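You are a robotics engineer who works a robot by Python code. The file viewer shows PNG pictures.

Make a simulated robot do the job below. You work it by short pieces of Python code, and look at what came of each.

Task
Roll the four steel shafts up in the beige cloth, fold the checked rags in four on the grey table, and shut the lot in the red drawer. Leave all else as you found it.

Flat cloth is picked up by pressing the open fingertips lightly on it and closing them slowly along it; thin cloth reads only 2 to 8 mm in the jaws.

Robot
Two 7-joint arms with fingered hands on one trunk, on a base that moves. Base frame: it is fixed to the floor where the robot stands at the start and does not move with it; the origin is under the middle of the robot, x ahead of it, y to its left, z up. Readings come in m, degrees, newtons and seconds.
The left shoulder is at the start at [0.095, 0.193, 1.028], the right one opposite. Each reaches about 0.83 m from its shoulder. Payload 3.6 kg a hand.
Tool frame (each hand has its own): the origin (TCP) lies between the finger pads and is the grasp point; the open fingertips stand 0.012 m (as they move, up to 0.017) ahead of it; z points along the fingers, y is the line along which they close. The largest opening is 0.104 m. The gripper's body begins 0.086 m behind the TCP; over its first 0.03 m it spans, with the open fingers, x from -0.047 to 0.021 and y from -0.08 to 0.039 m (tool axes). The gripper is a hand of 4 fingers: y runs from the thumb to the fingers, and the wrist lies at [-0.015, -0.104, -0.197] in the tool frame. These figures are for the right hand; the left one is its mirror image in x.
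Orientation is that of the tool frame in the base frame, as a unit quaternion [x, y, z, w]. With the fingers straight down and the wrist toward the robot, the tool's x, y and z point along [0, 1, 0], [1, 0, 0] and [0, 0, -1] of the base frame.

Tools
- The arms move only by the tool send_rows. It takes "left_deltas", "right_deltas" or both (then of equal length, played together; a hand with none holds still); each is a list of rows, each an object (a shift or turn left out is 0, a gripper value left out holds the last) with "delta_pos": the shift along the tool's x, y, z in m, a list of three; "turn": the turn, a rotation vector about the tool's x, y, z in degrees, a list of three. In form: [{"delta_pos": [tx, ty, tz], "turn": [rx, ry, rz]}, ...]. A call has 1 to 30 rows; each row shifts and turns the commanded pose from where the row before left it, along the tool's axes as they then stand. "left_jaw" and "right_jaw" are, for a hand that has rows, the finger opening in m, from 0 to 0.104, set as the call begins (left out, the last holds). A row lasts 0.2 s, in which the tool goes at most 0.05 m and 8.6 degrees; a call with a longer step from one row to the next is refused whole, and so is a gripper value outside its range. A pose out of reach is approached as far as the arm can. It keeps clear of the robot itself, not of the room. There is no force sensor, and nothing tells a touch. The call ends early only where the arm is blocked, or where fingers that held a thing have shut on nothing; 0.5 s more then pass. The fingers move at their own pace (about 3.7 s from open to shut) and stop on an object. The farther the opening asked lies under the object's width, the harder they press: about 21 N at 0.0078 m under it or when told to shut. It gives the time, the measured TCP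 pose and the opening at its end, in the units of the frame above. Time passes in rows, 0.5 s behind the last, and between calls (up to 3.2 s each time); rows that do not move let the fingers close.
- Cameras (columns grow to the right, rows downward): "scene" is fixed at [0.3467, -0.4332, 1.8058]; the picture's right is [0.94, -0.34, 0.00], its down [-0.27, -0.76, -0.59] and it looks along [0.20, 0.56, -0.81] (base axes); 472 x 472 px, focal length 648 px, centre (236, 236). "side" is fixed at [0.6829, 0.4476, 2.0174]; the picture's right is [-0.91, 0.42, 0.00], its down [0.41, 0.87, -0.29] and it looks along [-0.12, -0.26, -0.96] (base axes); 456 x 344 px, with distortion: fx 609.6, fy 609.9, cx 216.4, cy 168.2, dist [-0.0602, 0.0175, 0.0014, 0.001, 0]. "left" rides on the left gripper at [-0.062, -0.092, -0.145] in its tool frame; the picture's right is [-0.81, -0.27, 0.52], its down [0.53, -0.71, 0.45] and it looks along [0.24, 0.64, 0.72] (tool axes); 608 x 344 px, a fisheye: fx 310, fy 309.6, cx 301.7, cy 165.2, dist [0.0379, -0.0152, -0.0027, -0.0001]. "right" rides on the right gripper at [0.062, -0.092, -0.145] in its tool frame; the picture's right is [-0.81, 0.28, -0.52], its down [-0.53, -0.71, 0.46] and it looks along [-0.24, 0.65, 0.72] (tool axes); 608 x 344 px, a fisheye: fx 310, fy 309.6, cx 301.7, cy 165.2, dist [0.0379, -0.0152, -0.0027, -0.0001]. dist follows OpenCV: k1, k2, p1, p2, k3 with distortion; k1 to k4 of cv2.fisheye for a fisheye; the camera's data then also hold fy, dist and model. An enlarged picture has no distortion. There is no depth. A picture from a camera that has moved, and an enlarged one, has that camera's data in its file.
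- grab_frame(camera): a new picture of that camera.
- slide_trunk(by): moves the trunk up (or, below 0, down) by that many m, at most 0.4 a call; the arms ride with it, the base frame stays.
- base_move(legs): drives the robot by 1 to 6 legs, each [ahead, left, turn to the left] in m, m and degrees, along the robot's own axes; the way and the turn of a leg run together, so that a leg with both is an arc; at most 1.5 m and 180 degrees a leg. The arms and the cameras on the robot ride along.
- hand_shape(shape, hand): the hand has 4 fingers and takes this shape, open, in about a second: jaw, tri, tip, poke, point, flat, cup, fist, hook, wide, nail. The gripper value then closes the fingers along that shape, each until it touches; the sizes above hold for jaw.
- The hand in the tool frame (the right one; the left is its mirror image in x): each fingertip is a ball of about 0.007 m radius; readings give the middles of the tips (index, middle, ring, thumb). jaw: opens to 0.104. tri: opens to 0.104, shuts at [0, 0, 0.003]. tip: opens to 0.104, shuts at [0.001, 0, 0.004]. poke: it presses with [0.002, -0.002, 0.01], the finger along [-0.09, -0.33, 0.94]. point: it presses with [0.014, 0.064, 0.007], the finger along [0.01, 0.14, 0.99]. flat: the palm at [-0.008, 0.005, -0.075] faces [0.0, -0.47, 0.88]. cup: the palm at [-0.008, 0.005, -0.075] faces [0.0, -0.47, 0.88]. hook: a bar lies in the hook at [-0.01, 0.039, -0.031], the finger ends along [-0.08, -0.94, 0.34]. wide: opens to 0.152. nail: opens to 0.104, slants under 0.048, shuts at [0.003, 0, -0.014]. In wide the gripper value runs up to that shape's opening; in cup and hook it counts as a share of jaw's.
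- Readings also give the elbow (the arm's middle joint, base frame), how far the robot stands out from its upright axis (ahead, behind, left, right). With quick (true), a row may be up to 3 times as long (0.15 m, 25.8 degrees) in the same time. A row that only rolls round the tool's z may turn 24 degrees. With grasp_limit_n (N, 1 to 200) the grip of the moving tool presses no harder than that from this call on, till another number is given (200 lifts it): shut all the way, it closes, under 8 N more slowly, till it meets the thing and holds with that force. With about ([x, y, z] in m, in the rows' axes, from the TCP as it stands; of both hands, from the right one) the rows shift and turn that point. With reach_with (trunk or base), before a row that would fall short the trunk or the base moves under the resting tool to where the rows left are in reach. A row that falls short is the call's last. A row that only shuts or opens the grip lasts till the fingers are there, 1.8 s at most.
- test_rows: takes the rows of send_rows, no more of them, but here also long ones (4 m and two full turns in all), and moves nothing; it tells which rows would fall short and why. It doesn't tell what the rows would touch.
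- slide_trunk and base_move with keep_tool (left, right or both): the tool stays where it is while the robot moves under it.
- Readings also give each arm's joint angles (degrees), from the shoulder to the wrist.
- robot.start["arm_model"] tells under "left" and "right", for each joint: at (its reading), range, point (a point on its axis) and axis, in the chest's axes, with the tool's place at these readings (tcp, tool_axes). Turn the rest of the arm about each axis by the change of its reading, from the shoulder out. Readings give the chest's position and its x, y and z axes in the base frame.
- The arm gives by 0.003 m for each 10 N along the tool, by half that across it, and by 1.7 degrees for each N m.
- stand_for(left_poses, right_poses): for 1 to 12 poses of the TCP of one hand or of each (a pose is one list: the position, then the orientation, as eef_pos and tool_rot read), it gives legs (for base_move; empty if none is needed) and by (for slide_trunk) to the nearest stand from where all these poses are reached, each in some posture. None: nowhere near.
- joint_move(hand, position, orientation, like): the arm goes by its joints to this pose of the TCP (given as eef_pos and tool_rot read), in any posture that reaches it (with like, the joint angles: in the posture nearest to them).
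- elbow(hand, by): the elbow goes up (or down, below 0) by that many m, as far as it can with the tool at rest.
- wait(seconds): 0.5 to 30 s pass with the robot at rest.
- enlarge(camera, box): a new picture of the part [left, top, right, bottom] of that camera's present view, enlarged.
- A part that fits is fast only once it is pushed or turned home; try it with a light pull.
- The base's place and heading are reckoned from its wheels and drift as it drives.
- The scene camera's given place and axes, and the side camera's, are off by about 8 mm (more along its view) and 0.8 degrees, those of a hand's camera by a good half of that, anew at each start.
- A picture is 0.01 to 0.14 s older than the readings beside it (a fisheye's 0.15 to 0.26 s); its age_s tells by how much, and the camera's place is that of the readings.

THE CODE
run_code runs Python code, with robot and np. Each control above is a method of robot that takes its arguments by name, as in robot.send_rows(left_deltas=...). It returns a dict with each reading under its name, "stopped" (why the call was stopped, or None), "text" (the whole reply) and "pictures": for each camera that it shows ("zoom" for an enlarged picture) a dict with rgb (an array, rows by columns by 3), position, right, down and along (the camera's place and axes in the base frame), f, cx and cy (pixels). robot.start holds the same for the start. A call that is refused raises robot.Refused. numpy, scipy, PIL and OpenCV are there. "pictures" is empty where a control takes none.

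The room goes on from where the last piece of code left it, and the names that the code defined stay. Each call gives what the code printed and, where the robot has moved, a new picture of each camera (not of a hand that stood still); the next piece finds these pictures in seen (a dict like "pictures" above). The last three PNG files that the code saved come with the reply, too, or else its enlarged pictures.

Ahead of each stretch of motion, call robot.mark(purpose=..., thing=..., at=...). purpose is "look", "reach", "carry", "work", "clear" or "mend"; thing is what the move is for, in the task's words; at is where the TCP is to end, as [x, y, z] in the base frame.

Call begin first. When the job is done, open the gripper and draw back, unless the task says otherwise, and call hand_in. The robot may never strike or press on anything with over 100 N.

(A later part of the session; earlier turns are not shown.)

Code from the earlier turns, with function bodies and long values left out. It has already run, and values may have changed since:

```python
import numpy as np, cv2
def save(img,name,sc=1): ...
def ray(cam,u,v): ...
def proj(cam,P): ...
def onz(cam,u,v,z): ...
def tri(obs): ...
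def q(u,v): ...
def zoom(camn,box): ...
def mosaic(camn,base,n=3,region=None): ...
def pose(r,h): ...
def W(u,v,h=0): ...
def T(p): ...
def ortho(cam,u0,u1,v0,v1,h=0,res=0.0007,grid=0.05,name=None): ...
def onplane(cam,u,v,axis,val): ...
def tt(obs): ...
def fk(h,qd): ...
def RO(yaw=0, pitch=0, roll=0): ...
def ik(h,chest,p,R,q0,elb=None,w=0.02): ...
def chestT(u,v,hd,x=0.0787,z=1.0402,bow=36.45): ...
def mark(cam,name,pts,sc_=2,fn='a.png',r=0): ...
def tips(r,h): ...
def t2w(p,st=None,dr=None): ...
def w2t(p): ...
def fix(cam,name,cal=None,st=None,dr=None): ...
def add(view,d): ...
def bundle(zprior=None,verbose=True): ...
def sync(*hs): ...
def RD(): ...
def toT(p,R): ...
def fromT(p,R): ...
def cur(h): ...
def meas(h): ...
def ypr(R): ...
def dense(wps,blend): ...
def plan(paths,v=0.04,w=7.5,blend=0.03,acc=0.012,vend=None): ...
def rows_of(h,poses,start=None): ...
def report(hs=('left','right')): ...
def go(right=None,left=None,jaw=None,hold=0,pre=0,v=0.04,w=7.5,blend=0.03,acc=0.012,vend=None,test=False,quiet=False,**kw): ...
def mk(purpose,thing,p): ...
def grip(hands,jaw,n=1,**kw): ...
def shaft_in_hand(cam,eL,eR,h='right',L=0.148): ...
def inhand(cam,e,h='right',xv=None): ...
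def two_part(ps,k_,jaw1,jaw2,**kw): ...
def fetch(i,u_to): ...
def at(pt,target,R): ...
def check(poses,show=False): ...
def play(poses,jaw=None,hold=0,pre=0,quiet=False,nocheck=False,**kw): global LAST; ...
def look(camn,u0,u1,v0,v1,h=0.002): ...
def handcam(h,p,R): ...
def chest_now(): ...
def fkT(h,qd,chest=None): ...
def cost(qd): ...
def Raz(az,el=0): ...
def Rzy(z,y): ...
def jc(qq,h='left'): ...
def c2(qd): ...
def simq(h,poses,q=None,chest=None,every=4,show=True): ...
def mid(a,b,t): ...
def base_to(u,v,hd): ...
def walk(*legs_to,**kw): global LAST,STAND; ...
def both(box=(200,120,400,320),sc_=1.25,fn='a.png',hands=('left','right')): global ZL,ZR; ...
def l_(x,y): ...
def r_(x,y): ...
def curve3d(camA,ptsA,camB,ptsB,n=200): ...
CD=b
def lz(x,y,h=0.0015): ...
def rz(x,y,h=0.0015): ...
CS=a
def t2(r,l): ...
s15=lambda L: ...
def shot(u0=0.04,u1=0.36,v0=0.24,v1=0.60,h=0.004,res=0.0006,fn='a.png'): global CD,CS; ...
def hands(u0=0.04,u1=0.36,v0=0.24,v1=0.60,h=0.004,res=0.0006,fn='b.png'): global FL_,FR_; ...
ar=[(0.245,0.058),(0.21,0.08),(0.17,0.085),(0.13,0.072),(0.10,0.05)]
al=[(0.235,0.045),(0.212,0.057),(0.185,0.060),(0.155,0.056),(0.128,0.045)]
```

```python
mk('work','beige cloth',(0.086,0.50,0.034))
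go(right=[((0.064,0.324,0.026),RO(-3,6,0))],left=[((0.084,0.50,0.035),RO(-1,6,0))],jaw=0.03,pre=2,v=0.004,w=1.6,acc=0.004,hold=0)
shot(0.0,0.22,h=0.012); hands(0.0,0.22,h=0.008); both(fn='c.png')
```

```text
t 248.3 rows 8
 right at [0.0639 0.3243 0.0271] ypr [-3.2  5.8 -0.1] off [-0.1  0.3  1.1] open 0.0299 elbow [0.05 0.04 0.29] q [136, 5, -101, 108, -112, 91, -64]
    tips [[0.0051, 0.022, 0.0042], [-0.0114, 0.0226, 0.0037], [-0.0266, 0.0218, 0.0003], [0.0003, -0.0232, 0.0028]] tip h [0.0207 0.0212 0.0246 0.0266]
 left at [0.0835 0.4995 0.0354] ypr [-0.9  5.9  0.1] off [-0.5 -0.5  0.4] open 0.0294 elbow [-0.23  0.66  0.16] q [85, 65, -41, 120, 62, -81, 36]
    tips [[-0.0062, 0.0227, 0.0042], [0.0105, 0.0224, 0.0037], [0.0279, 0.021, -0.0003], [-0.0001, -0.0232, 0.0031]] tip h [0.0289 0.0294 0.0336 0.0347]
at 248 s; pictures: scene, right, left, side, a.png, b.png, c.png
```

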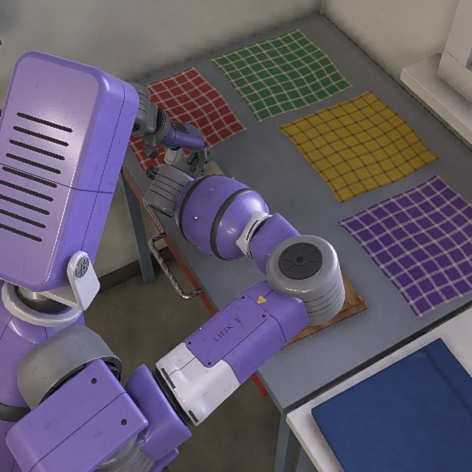

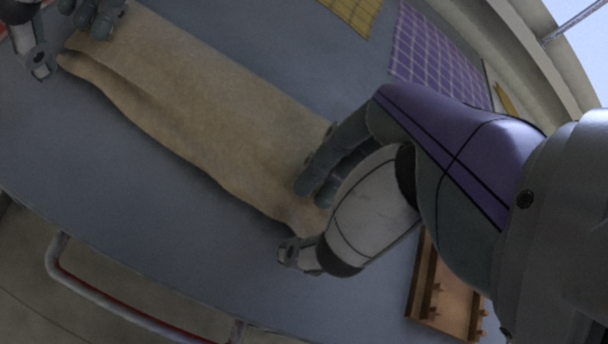

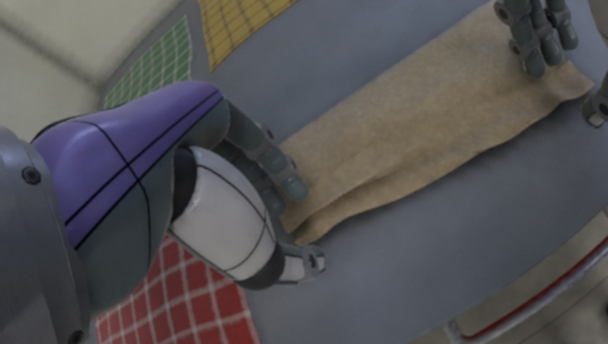

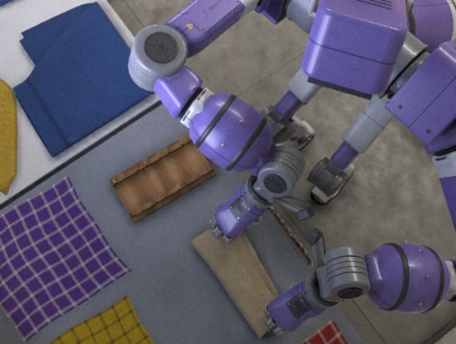

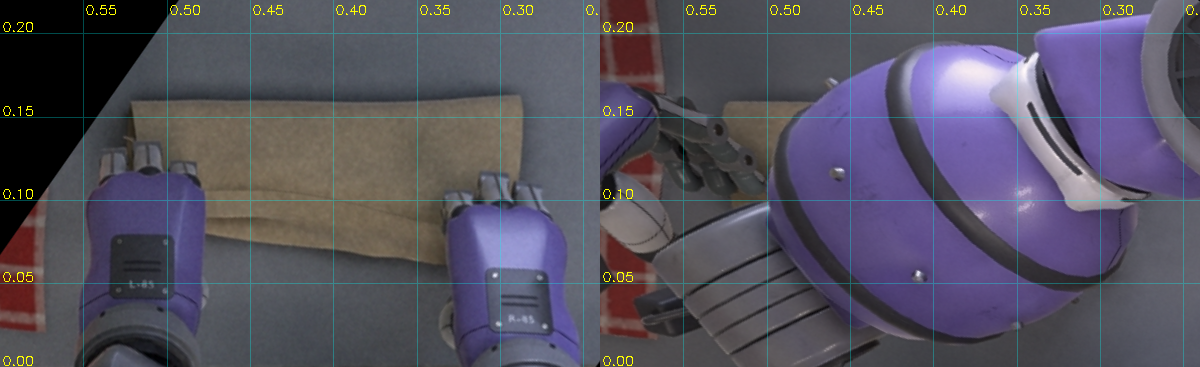

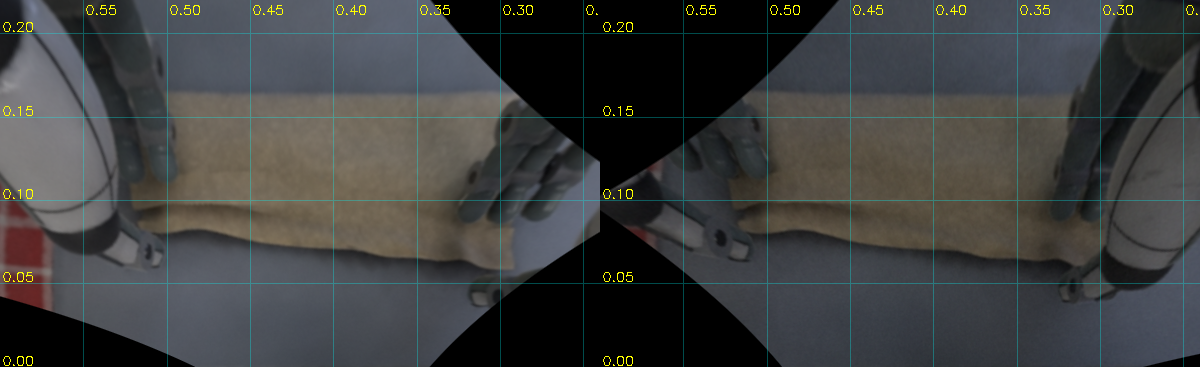

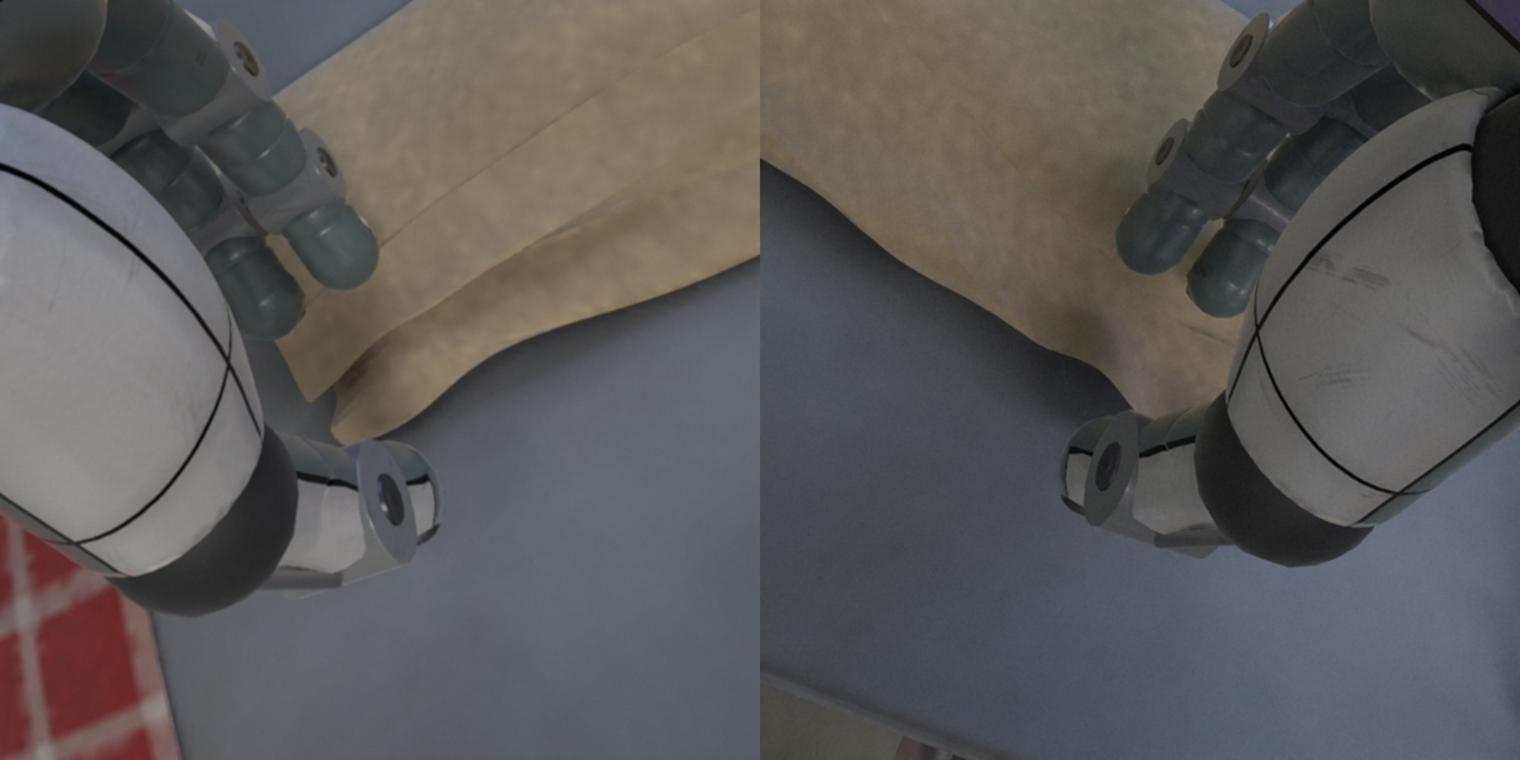

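```python
def enh(img,sig=12,g=5):
    f=img.astype(np.float32); f=cv2.GaussianBlur(f,(0,0),1.0); b=cv2.GaussianBlur(f,(0,0),sig)
    return np.clip(b*1.1+(f-b)*g,0,255).astype(np.uint8)
Z1=fix(zoom('left',[440,20,608,188]),'left'); Z2=fix(zoom('right',[180,110,360,290]),'right')
save(np.hstack([enh(Z1['rgb']),enh(Z2['rgb'])]),'a.png',1.25)
Z3=look('side',0.04,0.18,0.30,0.50)
save(enh(ortho(Z3,0.03,0.18,0.27,0.54,0.008,0.0003,grid=0.02),20,3),'b.png')
```

```text
at 248 s; pictures: a.png, b.png
```

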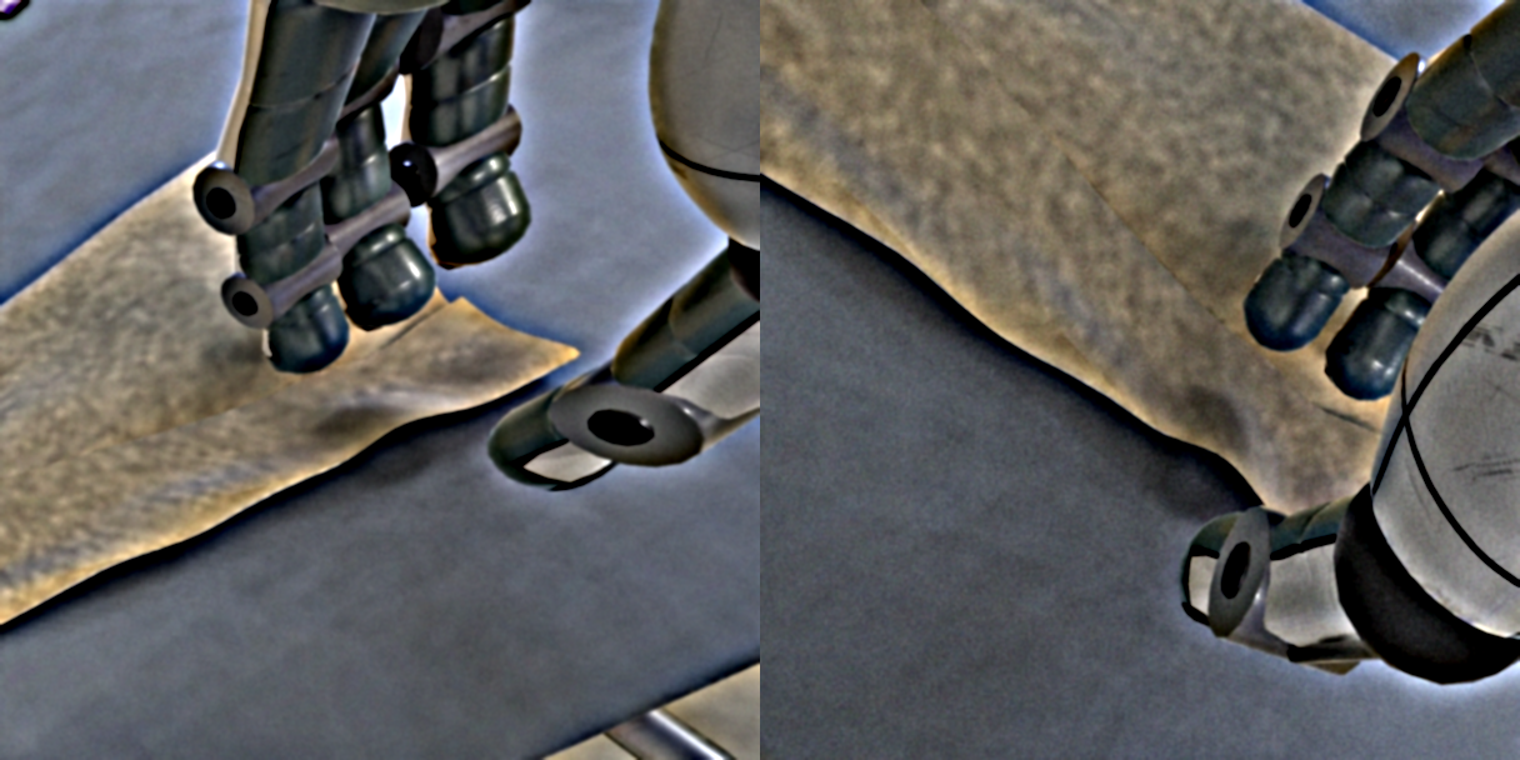

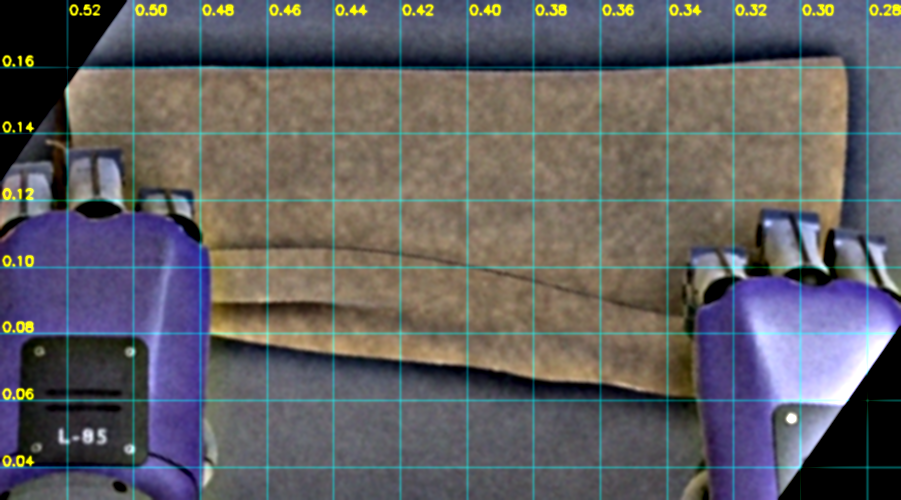

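```python
F3=np.array([0,0.0225,0.004])
Rr=RO(-3,10,0); Rl=RO(-1,12,0)
sr=[(0.083,0.016),(0.081,0.010),(0.080,0.0078),(0.072,0.0076),(0.044,0.0076),(0.030,0.011)]
sl_=[(0.100,0.0240),(0.093,0.018),(0.087,0.010),(0.080,0.0076),(0.044,0.0076),(0.030,0.011)]
wr=[at(F3,(u,0.326,h),Rr if i else RO(-3,8,0)) for i,(u,h) in enumerate(sr)]
wl=[at(F3,(u,0.499,h),Rl if i else RO(-1,9,0)) for i,(u,h) in enumerate(sl_)]
ps=plan({'right':wr,'left':wl},v=0.008,w=2.5,blend=0.003,acc=0.004); print(len(ps['left']),check(ps))
ol=simq('left',ps['left']); orr=simq('right',ps['right'])
```

```text
13 True
left 0 [ 88.  66. -45. 120.  63. -80.  36.] tcp [0.08 0.5  0.03] elbow [-0.24  0.67  0.17] wrist [0.   0.52 0.24] err 0.0001
left 4 [ 94.  68. -55. 120.  67. -80.  37.] tcp [0.06 0.5  0.02] elbow [-0.24  0.67  0.19] wrist [0.   0.52 0.23] err 0.0001
left 8 [ 93.  74. -56. 126.  68. -77.  40.] tcp [0.03 0.5  0.02] elbow [-0.27  0.68  0.2 ] wrist [-0.03  0.52  0.23] err 0.0001
left 12 [ 91.  78. -54. 131.  69. -76.  41.] tcp [0.01 0.5  0.02] elbow [-0.29  0.68  0.21] wrist [-0.05  0.52  0.23] err 0.0001
right 0 [ 136.    6. -101.  108. -112.   90.  -64.] tcp [0.06 0.32 0.03] elbow [0.05 0.04 0.29] wrist [-0.02  0.31  0.23] err 0.0001
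right 4 [ 134.    6. -101.  106. -110.   89.  -65.] tcp [0.06 0.33 0.02] elbow [0.05 0.04 0.28] wrist [-0.01  0.32  0.23] err 0.0001
right 8 [ 135.    4. -101.  110. -109.   90.  -61.] tcp [0.03 0.33 0.02] elbow [0.05 0.05 0.29] wrist [-0.04  0.32  0.23] err 0.0001
right 12 [ 136.    3. -101.  113. -108.   91.  -57.] tcp [0.01 0.33 0.02] elbow [0.04 0.05 0.3 ] wrist [-0.06  0.32  0.23] err 0.0
at 248 s; pictures: scene, side
```

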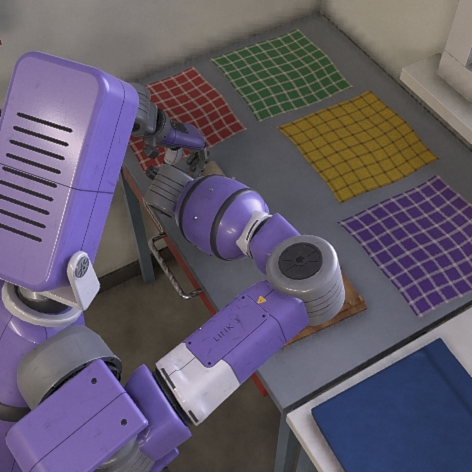

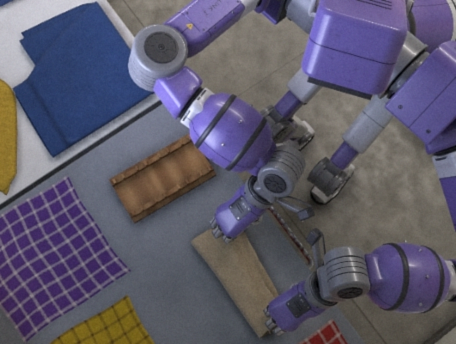

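```python
wr[4]=at(F3,(0.052,0.326,0.0076),Rr); wl[4]=at(F3,(0.056,0.499,0.0076),Rl)
mk('work','beige cloth',wl[4][0])
go(right=wr[:5],left=wl[:5],v=0.008,w=2.5,blend=0.003,acc=0.004)
Z3=look('side',0.0,0.18,0.30,0.50)
save(enh(ortho(Z3,0.0,0.18,0.27,0.54,0.008,0.0003,grid=0.02),20,2.5),'b.png'); both(fn='c.png')
```

```text
t 250.8 rows 10
 right at [0.0304 0.3278 0.0161] ypr [-3.2  9.8  0. ] off [-0.1  0.7  0.7] open 0.0299 elbow [0.05 0.05 0.29] q [134, 4, -100, 110, -110, 91, -61]
    tips [[0.0051, 0.022, 0.0042], [-0.0114, 0.0226, 0.0037], [-0.0266, 0.0218, 0.0003], [0.0003, -0.0232, 0.0028]] tip h [0.0082 0.0086 0.0121 0.0173]
 left at [0.0338 0.4998 0.0162] ypr [-0.8 11.9 -0. ] off [-1.1  0.4  0. ] open 0.0299 elbow [-0.26  0.67  0.17] q [81, 70, -41, 126, 66, -82, 38]
    tips [[-0.0062, 0.0218, 0.0042], [0.0105, 0.0224, 0.0037], [0.0279, 0.021, -0.0003], [-0.0001, -0.0232, 0.0031]] tip h [0.0076 0.008  0.0122 0.0179]
at 251 s; pictures: scene, right, left, side, b.png, c.png
```

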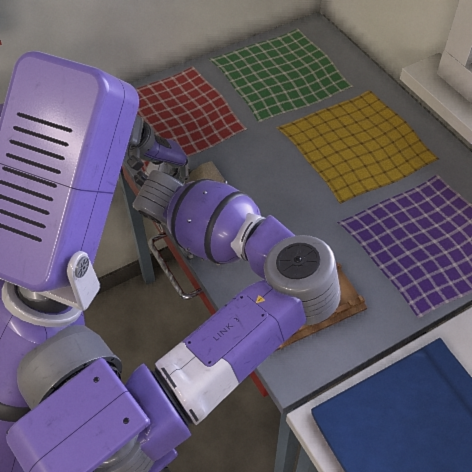

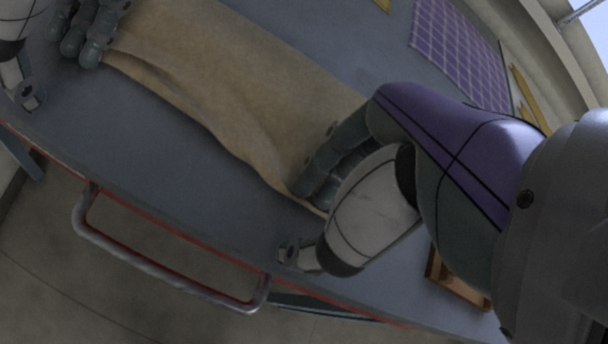

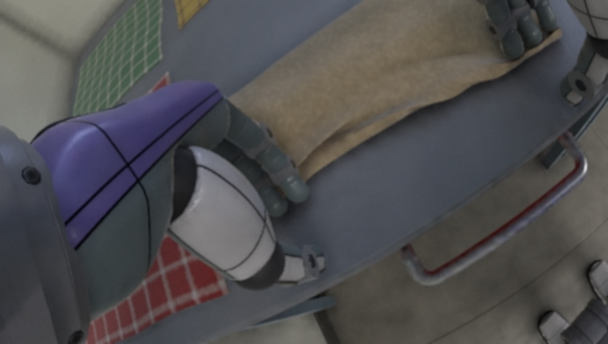

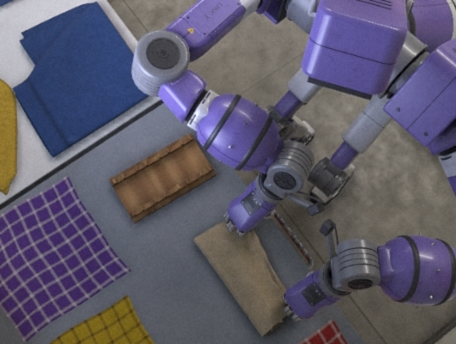

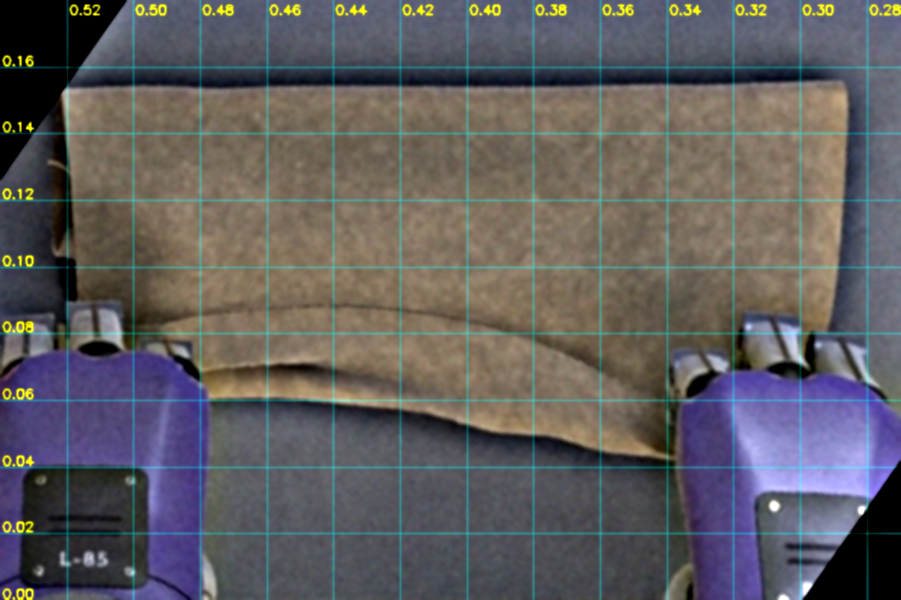

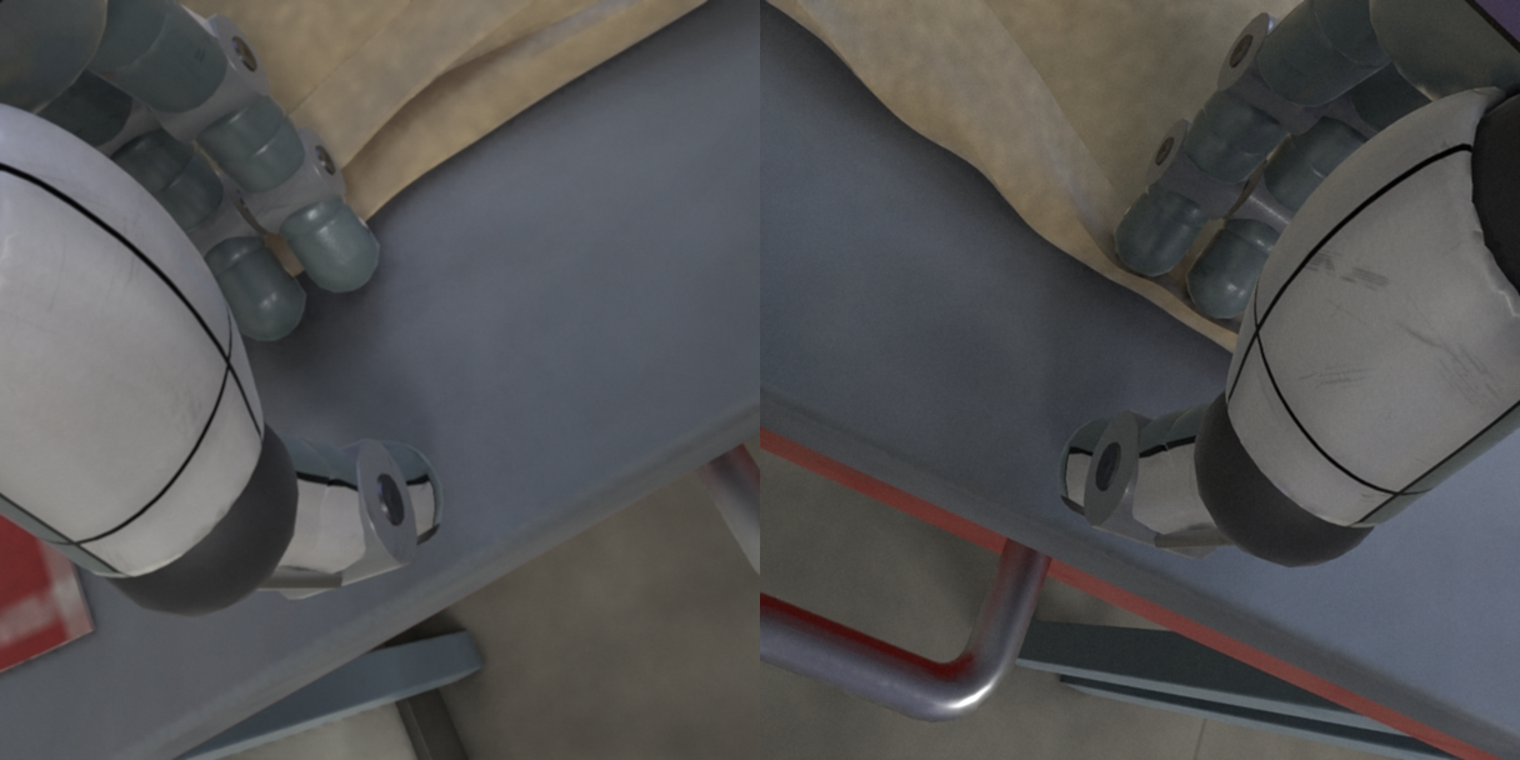

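```python
IDX=np.array([0.0055,0.0225,0.004])
for Rq in [RO(-3,10,0),RO(10,10,0),RO(15,10,4)]:
    poses=[at(IDX,(0.05+0.012*t,0.335+0.18*t,0.0085),mid(RO(-3,10,0),Rq,t)) for t in np.linspace(0.1,1,8)]
    o=simq('right',poses,every=8); print(check({'right':poses}))
pl=[(np.array([0.06,0.51,0.05]),RO(-1,8,0)),(np.array([0.15,0.57,0.08]),RO(5,4,0)),(np.array([0.24,0.64,0.08]),RO(12,0,0))]
_=simq('left',plan({'left':pl})['left'],every=2)
```

```text
right 0 [ 134.    1. -100.  106. -109.   91.  -62.] tcp [0.03 0.35 0.02] elbow [0.04 0.07 0.29] wrist [-0.04  0.34  0.23] err 0.0001
right 7 [ 123.  -23.  -90.   67. -121.   92.  -79.] tcp [0.04 0.51 0.02] elbow [-0.01  0.18  0.23] wrist [-0.03  0.47  0.23] err 0.0126
right hand would fall short: row 4, 5, 6, 7, 8 (row 4: the arm would meet the other arm; short by 0.022 m and 0.0 degrees; no clear posture reaches the last pose from here; it does with the base -0.071 m ahead and 0.071 to the left; it does with the tool turned by [18.0, 24.0, -4.0] degrees about the base axes; with reach_with the robot looks for a place from which the rows are in reach)
right fingertips at the last pose, as now bent (base frame): [[0.509, 0.439, 0.79], [0.512, 0.422, 0.79], [0.513, 0.406, 0.794], [0.466, 0.427, 0.799]]
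False
right 0 [ 134.    1. -100.  106. -109.   90.  -63.] tcp [0.03 0.35 0.02] elbow [0.04 0.06 0.29] wrist [-0.04  0.34  0.23] err 0.0001
right 7 [ 123.  -23.  -90.   66. -121.   88.  -91.] tcp [0.04 0.51 0.02] elbow [-0.01  0.18  0.23] wrist [-0.02  0.47  0.23] err 0.0036
right hand would fall short: row 4, 5, 6, 7, 8 (row 4: the arm would meet the other arm; short by 0.013 m and 1.0 degrees; no clear posture reaches the last pose from here; it does with the base 0.0 m ahead and 0.1 to the left; it does with the tool turned by [12.0, 27.0, -4.0] degrees about the base axes; with reach_with the robot looks for a place from which the rows are in reach)
right fingertips at the last pose, as now bent (base frame): [[0.509, 0.438, 0.79], [0.515, 0.423, 0.79], [0.521, 0.408, 0.794], [0.469, 0.418, 0.799]]
False
right 0 [ 134.    1. -100.  107. -110.   90.  -63.] tcp [0.03 0.35 0.02] elbow [0.04 0.06 0.29] wrist [-0.04  0.33  0.23] err 0.0001
right 7 [ 129.  -20.  -97.   70. -112.   78.  -90.] tcp [0.04 0.5  0.02] elbow [-0.    0.17  0.26] wrist [-0.02  0.46  0.23] err 0.0001
right hand would fall short: row 5, 6, 7, 8 (row 5: the arm would meet the other arm; short by 0.022 m and 2.0 degrees; the last pose is in reach with the trunk moved by -0.2 m; with reach_with the robot looks for a place from which the rows are in reach)
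right fingertips at the last pose, as now bent (base frame): [[0.509, 0.438, 0.79], [0.517, 0.423, 0.789], [0.523, 0.408, 0.792], [0.471, 0.414, 0.798]]
False
left 0 [ 84.  71. -44. 125.  67. -81.  38.] tcp [0.04 0.5  0.02] elbow [-0.26  0.67  0.18] wrist [-0.02  0.52  0.24] err 0.0001
left 2 [ 92.  70. -47. 120.  68. -80.  35.] tcp [0.07 0.52 0.05] elbow [-0.25  0.67  0.19] wrist [-0.01  0.53  0.26] err 0.0001
left 4 [100.  64. -50. 104.  67. -80.  29.] tcp [0.13 0.56 0.07] elbow [-0.22  0.66  0.19] wrist [0.04 0.57 0.28] err 0.0001
left 6 [105.  57. -52.  86.  63. -76.  22.] tcp [0.2  0.61 0.08] elbow [-0.18  0.65  0.2 ] wrist [0.1  0.61 0.28] err 0.0001
left 8 [108.  51. -52.  73.  61. -73.  17.] tcp [0.23 0.64 0.08] elbow [-0.15  0.63  0.2 ] wrist [0.13 0.63 0.28] err 0.0001
left 9 [109.  50. -52.  70.  60. -72.  16.] tcp [0.24 0.64 0.08] elbow [-0.14  0.63  0.2 ] wrist [0.13 0.63 0.28] err 0.0001
at 251 s; pictures: scene, side
```

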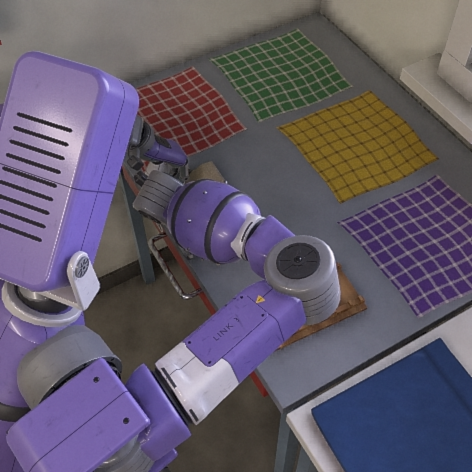

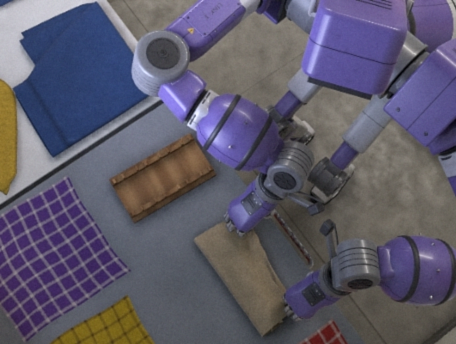

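```python
mk('work','beige cloth',(0.03,0.395,0.018))
wr=[at(IDX,(0.044,0.335,0.0090),RO(-3,10,0)),at(IDX,(0.038,0.345,0.0094),RO(-2,10,0)),at(IDX,(0.044,0.372,0.0094),RO(0,10,0)),at(IDX,(0.052,0.405,0.0094),RO(3,10,1))]
wl=[((0.034,0.505,0.04),RO(-1,10,0)),((0.07,0.53,0.06),RO(1,8,0)),((0.14,0.57,0.08),RO(5,4,0)),((0.21,0.62,0.08),RO(10,0,0))]
pr=plan({'right':wr},v=0.008,w=2.5,blend=0.004,acc=0.004)['right']; pl=plan({'left':wl},v=0.025,acc=0.008)['left']
n=max(len(pr),len(pl)); print(len(pr),len(pl))
def pad(ps,n): return list(ps)+[ps[-1]]*(n-len(ps))
play({'right':pad(pr,n),'left':pad(pl,n)})
Z3=look('side',0.0,0.18,0.30,0.54)
save(enh(ortho(Z3,0.0,0.18,0.27,0.54,0.008,0.0003,grid=0.02),20,2.5),'b.png'); both(box=(120,80,360,320),fn='c.png',hands=('right',))
```

```text
12 13
t 253.8 rows 13
 right at [0.031  0.3988 0.018 ] ypr [ 3.  10.2  0.8] off [0.2 0.5 0.8] open 0.0299 elbow [0.04 0.1  0.25] q [128, -5, -94, 96, -115, 93, -72]
    tips [[0.0051, 0.022, 0.0042], [-0.0114, 0.0226, 0.0037], [-0.0266, 0.0218, 0.0003], [0.0003, -0.0232, 0.0028]] tip h [0.01   0.0102 0.0135 0.0194]
 left at [0.2092 0.6196 0.0808] ypr [10.  -0.2 -0.1] off [-0.8 -0.4  0.8] open 0.0291 elbow [-0.16  0.64  0.17] q [99, 53, -41, 83, 57, -78, 19]
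    tips [[-0.0062, 0.0218, 0.0042], [0.0105, 0.0224, 0.0037], [0.0279, 0.021, -0.0003], [-0.0001, -0.0232, 0.0031]] tip h [0.0767 0.0772 0.0811 0.0776]
at 254 s; pictures: scene, right, left, side, b.png, c.png
```

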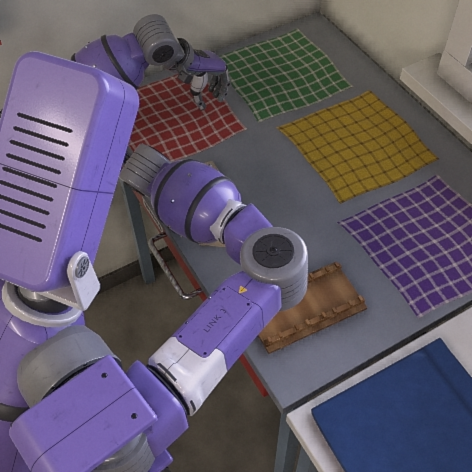

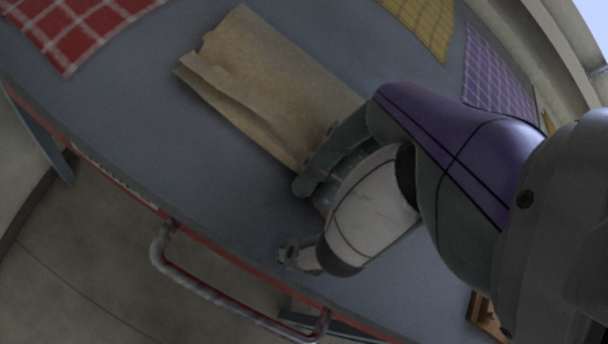

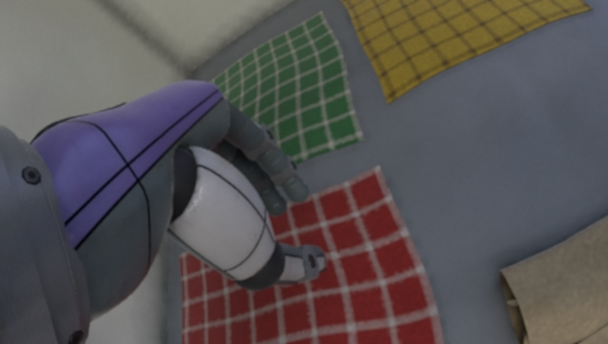

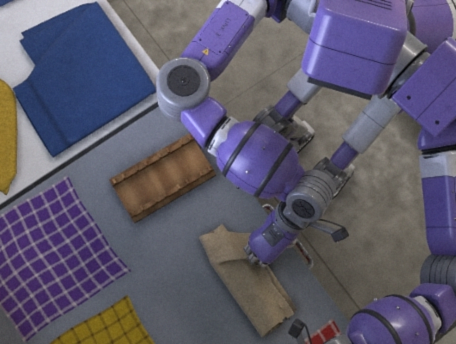

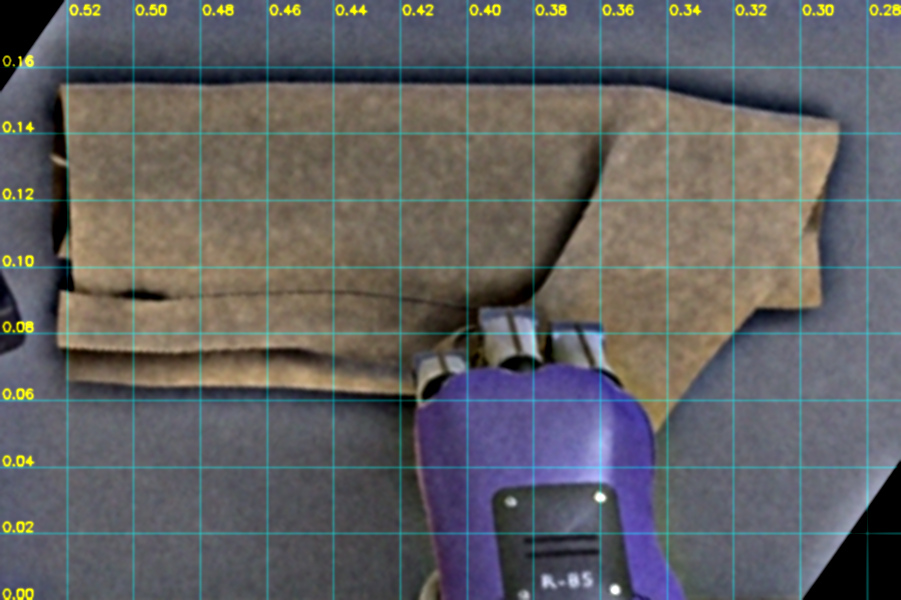

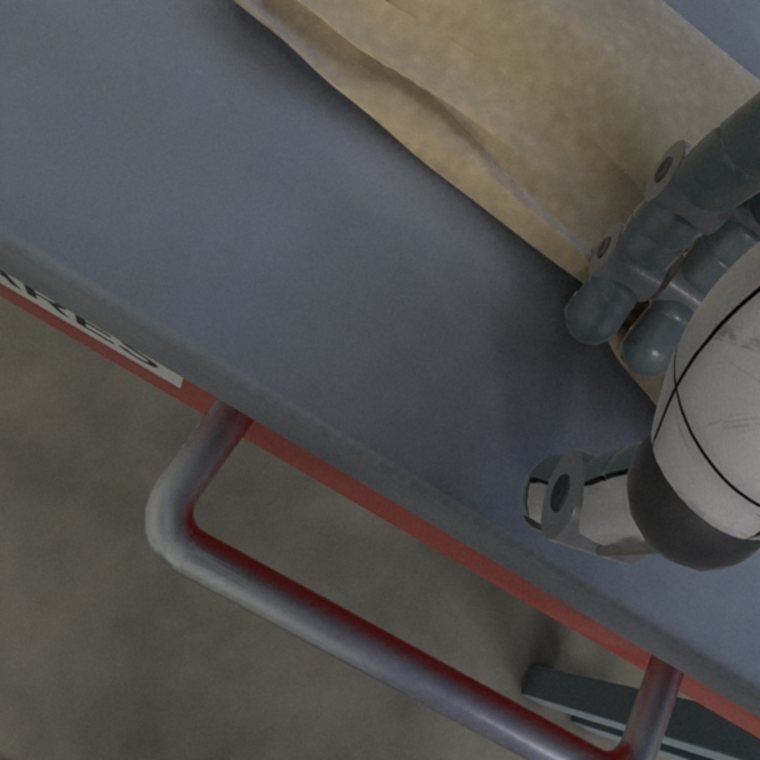

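```python
mk('mend','beige cloth',(0.012,0.325,0.018))
wr=[at(IDX,(0.044,0.372,0.0088),RO(0,10,0)),at(IDX,(0.038,0.345,0.0088),RO(-2,10,0)),at(IDX,(0.034,0.333,0.0090),RO(-3,10,0))]
go(right=wr,v=0.01,w=2.5,blend=0.006,acc=0.004)
Z3=look('side',0.0,0.18,0.27,0.54)
save(enh(ortho(Z3,0.0,0.18,0.27,0.54,0.008,0.0003,grid=0.02),20,2.5),'b.png'); both(box=(120,80,360,320),fn='c.png',hands=('right',))
```

```text
t 256.3 rows 10
 right at [0.0124 0.3284 0.0174] ypr [-2.6 10.   0.1] off [ 0.1 -0.2  0.6] open 0.0299 elbow [0.05 0.05 0.25] q [128, 4, -94, 112, -114, 99, -61]
    tips [[0.0051, 0.022, 0.0042], [-0.0114, 0.0226, 0.0037], [-0.0266, 0.0218, 0.0003], [0.0003, -0.0232, 0.0028]] tip h [0.0095 0.0098 0.0133 0.0187]
at 256 s; pictures: scene, right, side, b.png, c.png
```

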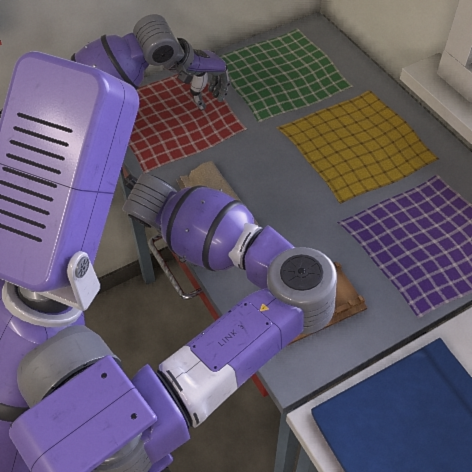

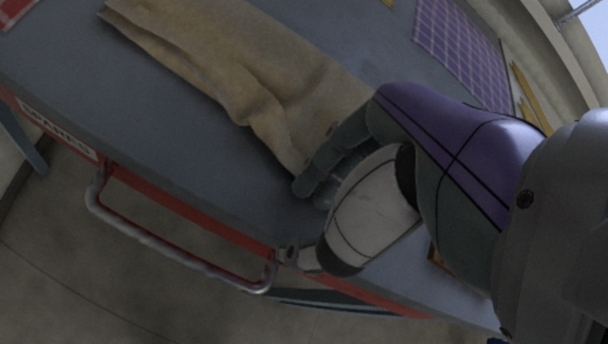

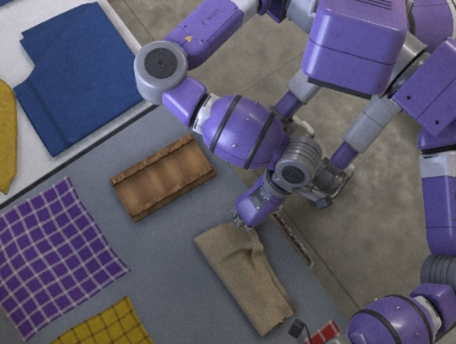

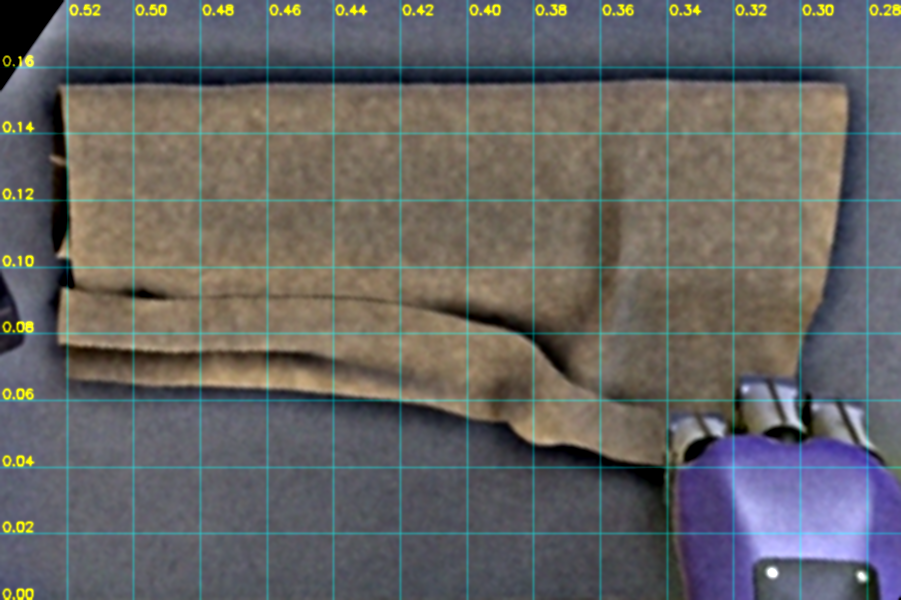

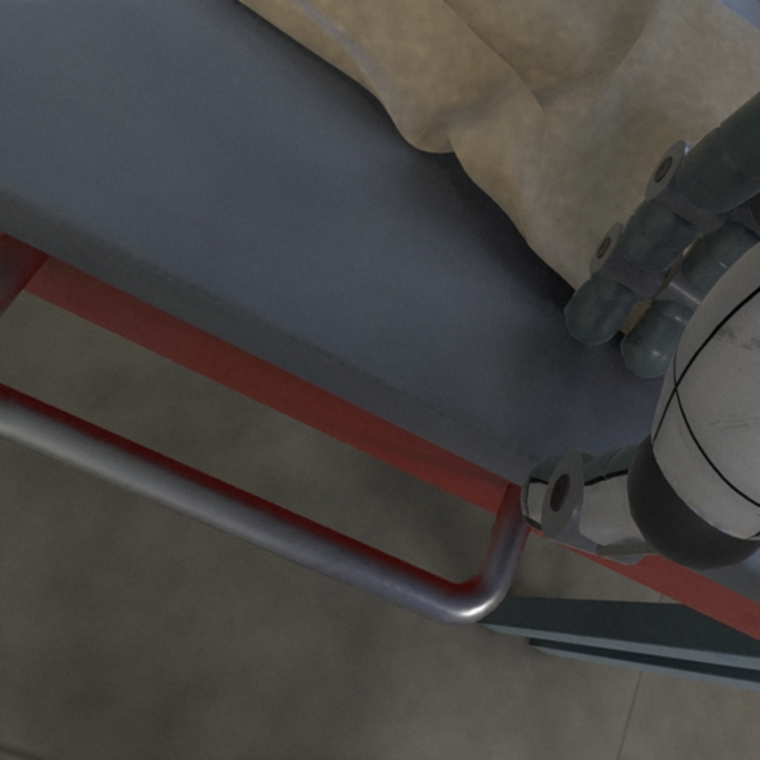

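```python
F2=np.array([-0.002,0.016,0.004])   # between index and middle balls at opening 0.018
Rt=RO(0,0.5,3)
def tread(u0,d,v=0.413,h=0.0215,R=None):
    R=R or Rt
    return [at(F2,(u0-0.004,v,h+0.014),R),at(F2,(u0,v,h),R),at(F2,(u0+d,v,h),R)]
wr=[at(IDX,(0.036,0.335,0.030),RO(-3,9,0)),at(F2,(0.075,0.385,0.045),RO(0,4,2))]+tread(0.104,0.135)
ps=plan({'right':wr},v=0.02,blend=0.01,acc=0.008); print(len(ps['right']),check(ps))
o=simq('right',ps['right']); o=simq('right',tread(0.174,0.135)+tread(0.24,0.09),q=o[-1][0],every=1)
```

```text
17 True
right 0 [ 132.    3.  -97.  112. -111.   96.  -59.] tcp [0.01 0.33 0.02] elbow [0.05 0.05 0.27] wrist [-0.06  0.32  0.23] err 0.0
right 4 [ 138.   -2.  -99.  102. -110.   90.  -64.] tcp [0.05 0.37 0.05] elbow [0.04 0.08 0.31] wrist [-0.04  0.35  0.25] err 0.0
right 8 [ 134.   -8. -101.   89. -118.   86.  -70.] tcp [0.09 0.41 0.03] elbow [0.03 0.11 0.28] wrist [-0.01  0.39  0.22] err 0.0
right 12 [ 131.   -7. -100.   74. -120.   80.  -84.] tcp [0.17 0.41 0.03] elbow [0.03 0.1  0.26] wrist [0.07 0.39 0.22] err 0.0
right 16 [ 128.   -9.  -99.   60. -120.   75.  -94.] tcp [0.22 0.41 0.03] elbow [0.03 0.12 0.25] wrist [0.12 0.39 0.22] err 0.0
right 0 [ 132.   -6.  -98.   78. -120.   83.  -82.] tcp [0.15 0.41 0.04] elbow [0.03 0.1  0.27] wrist [0.05 0.39 0.24] err 0.0
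right 1 [ 130.   -7. -100.   77. -121.   81.  -82.] tcp [0.16 0.41 0.03] elbow [0.03 0.1  0.26] wrist [0.06 0.39 0.22] err 0.0
right 2 [ 125.  -22.  -96.   23. -115.   64. -118.] tcp [0.29 0.41 0.03] elbow [-0.01  0.18  0.24] wrist [0.19 0.39 0.22] err 0.0001
right 3 [ 130.   -9.  -98.   61. -119.   76.  -95.] tcp [0.22 0.41 0.04] elbow [0.03 0.11 0.26] wrist [0.12 0.39 0.24] err 0.0
right 4 [ 128.   -9.  -98.   59. -120.   75.  -95.] tcp [0.22 0.41 0.03] elbow [0.03 0.12 0.25] wrist [0.12 0.39 0.22] err 0.0
right 5 [ 124.  -23.  -90.   17. -120.   61. -122.] tcp [0.31 0.41 0.03] elbow [-0.01  0.18  0.23] wrist [0.2  0.38 0.22] err 0.007
at 256 s; pictures: scene, side
```

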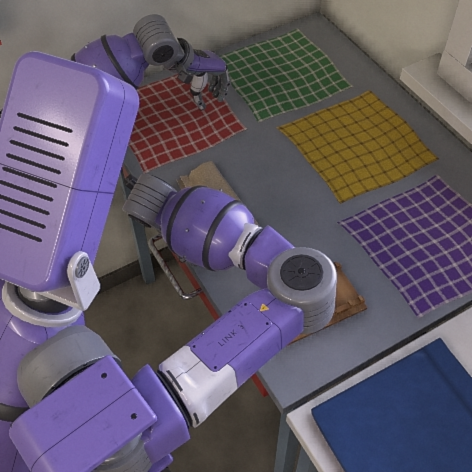

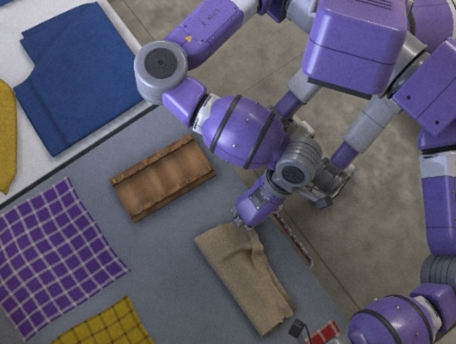

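```python
report()
wr=[at(IDX,(0.036,0.335,0.030),RO(-3,9,0)),at(F2,(0.075,0.385,0.045),RO(0,4,2))]+tread(0.104,0.0)[:2]
mk('reach','beige cloth with the shafts',wr[-1][0])
go(right=wr,jaw=0.018,v=0.025,blend=0.012,acc=0.008,vend=0.004)
wr=tread(0.104,0.062)[2:]
mk('work','beige cloth with the shafts',wr[-1][0])
go(right=wr,v=0.012,acc=0.005)
Z3=look('side',0.03,0.25,0.27,0.54)
save(enh(ortho(Z3,0.03,0.25,0.27,0.54,0.012,0.0003,grid=0.02),20,2.5),'b.png'); both(box=(120,80,360,320),fn='c.png',hands=('right',))
```

```text
 left at [0.2091 0.6199 0.0807] ypr [10.  -0.2 -0. ] off [-0.9 -0.1  0.7] open 0.0291 elbow [-0.16  0.64  0.17] q [99, 53, -41, 83, 57, -78, 19]
    tips [[-0.0062, 0.0218, 0.0042], [0.0105, 0.0224, 0.0037], [0.0279, 0.021, -0.0003], [-0.0001, -0.0232, 0.0031]] tip h [0.0766 0.0771 0.081  0.0775]
 right at [0.0124 0.3284 0.0174] ypr [-2.6 10.   0.1] off [ 0.1 -0.2  0.6] open 0.0299 elbow [0.05 0.05 0.25] q [128, 4, -94, 112, -114, 99, -61]
    tips [[0.0051, 0.022, 0.0042], [-0.0114, 0.0226, 0.0037], [-0.0266, 0.0218, 0.0003], [0.0003, -0.0232, 0.0028]] tip h [0.0095 0.0098 0.0133 0.0187]
t 258.8 rows 11
 right at [0.0882 0.4149 0.0261] ypr [0.  0.5 2.9] off [0.1 0.1 0.4] open 0.0187 elbow [0.04 0.11 0.25] q [127, -7, -95, 90, -125, 93, -73]
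    tips [[0.0059, 0.0164, 0.0038], [-0.011, 0.0152, 0.0032], [-0.027, 0.0173, 0.0002], [-0.0004, -0.0176, 0.0025]] tip h [0.0225 0.0222 0.0244 0.0237]
t 260.6 rows 8
 right at [0.1498 0.4148 0.0259] ypr [0.  0.6 2.8] off [-0.2 -0.   0.2] open 0.0182 elbow [0.04 0.1  0.25] q [127, -6, -95, 78, -125, 86, -83]
    tips [[0.0059, 0.0164, 0.0038], [-0.011, 0.0152, 0.0032], [-0.027, 0.0173, 0.0002], [-0.0004, -0.0176, 0.0025]] tip h [0.0222 0.022  0.0242 0.0236]
at 261 s; pictures: scene, right, side, b.png, c.png
```

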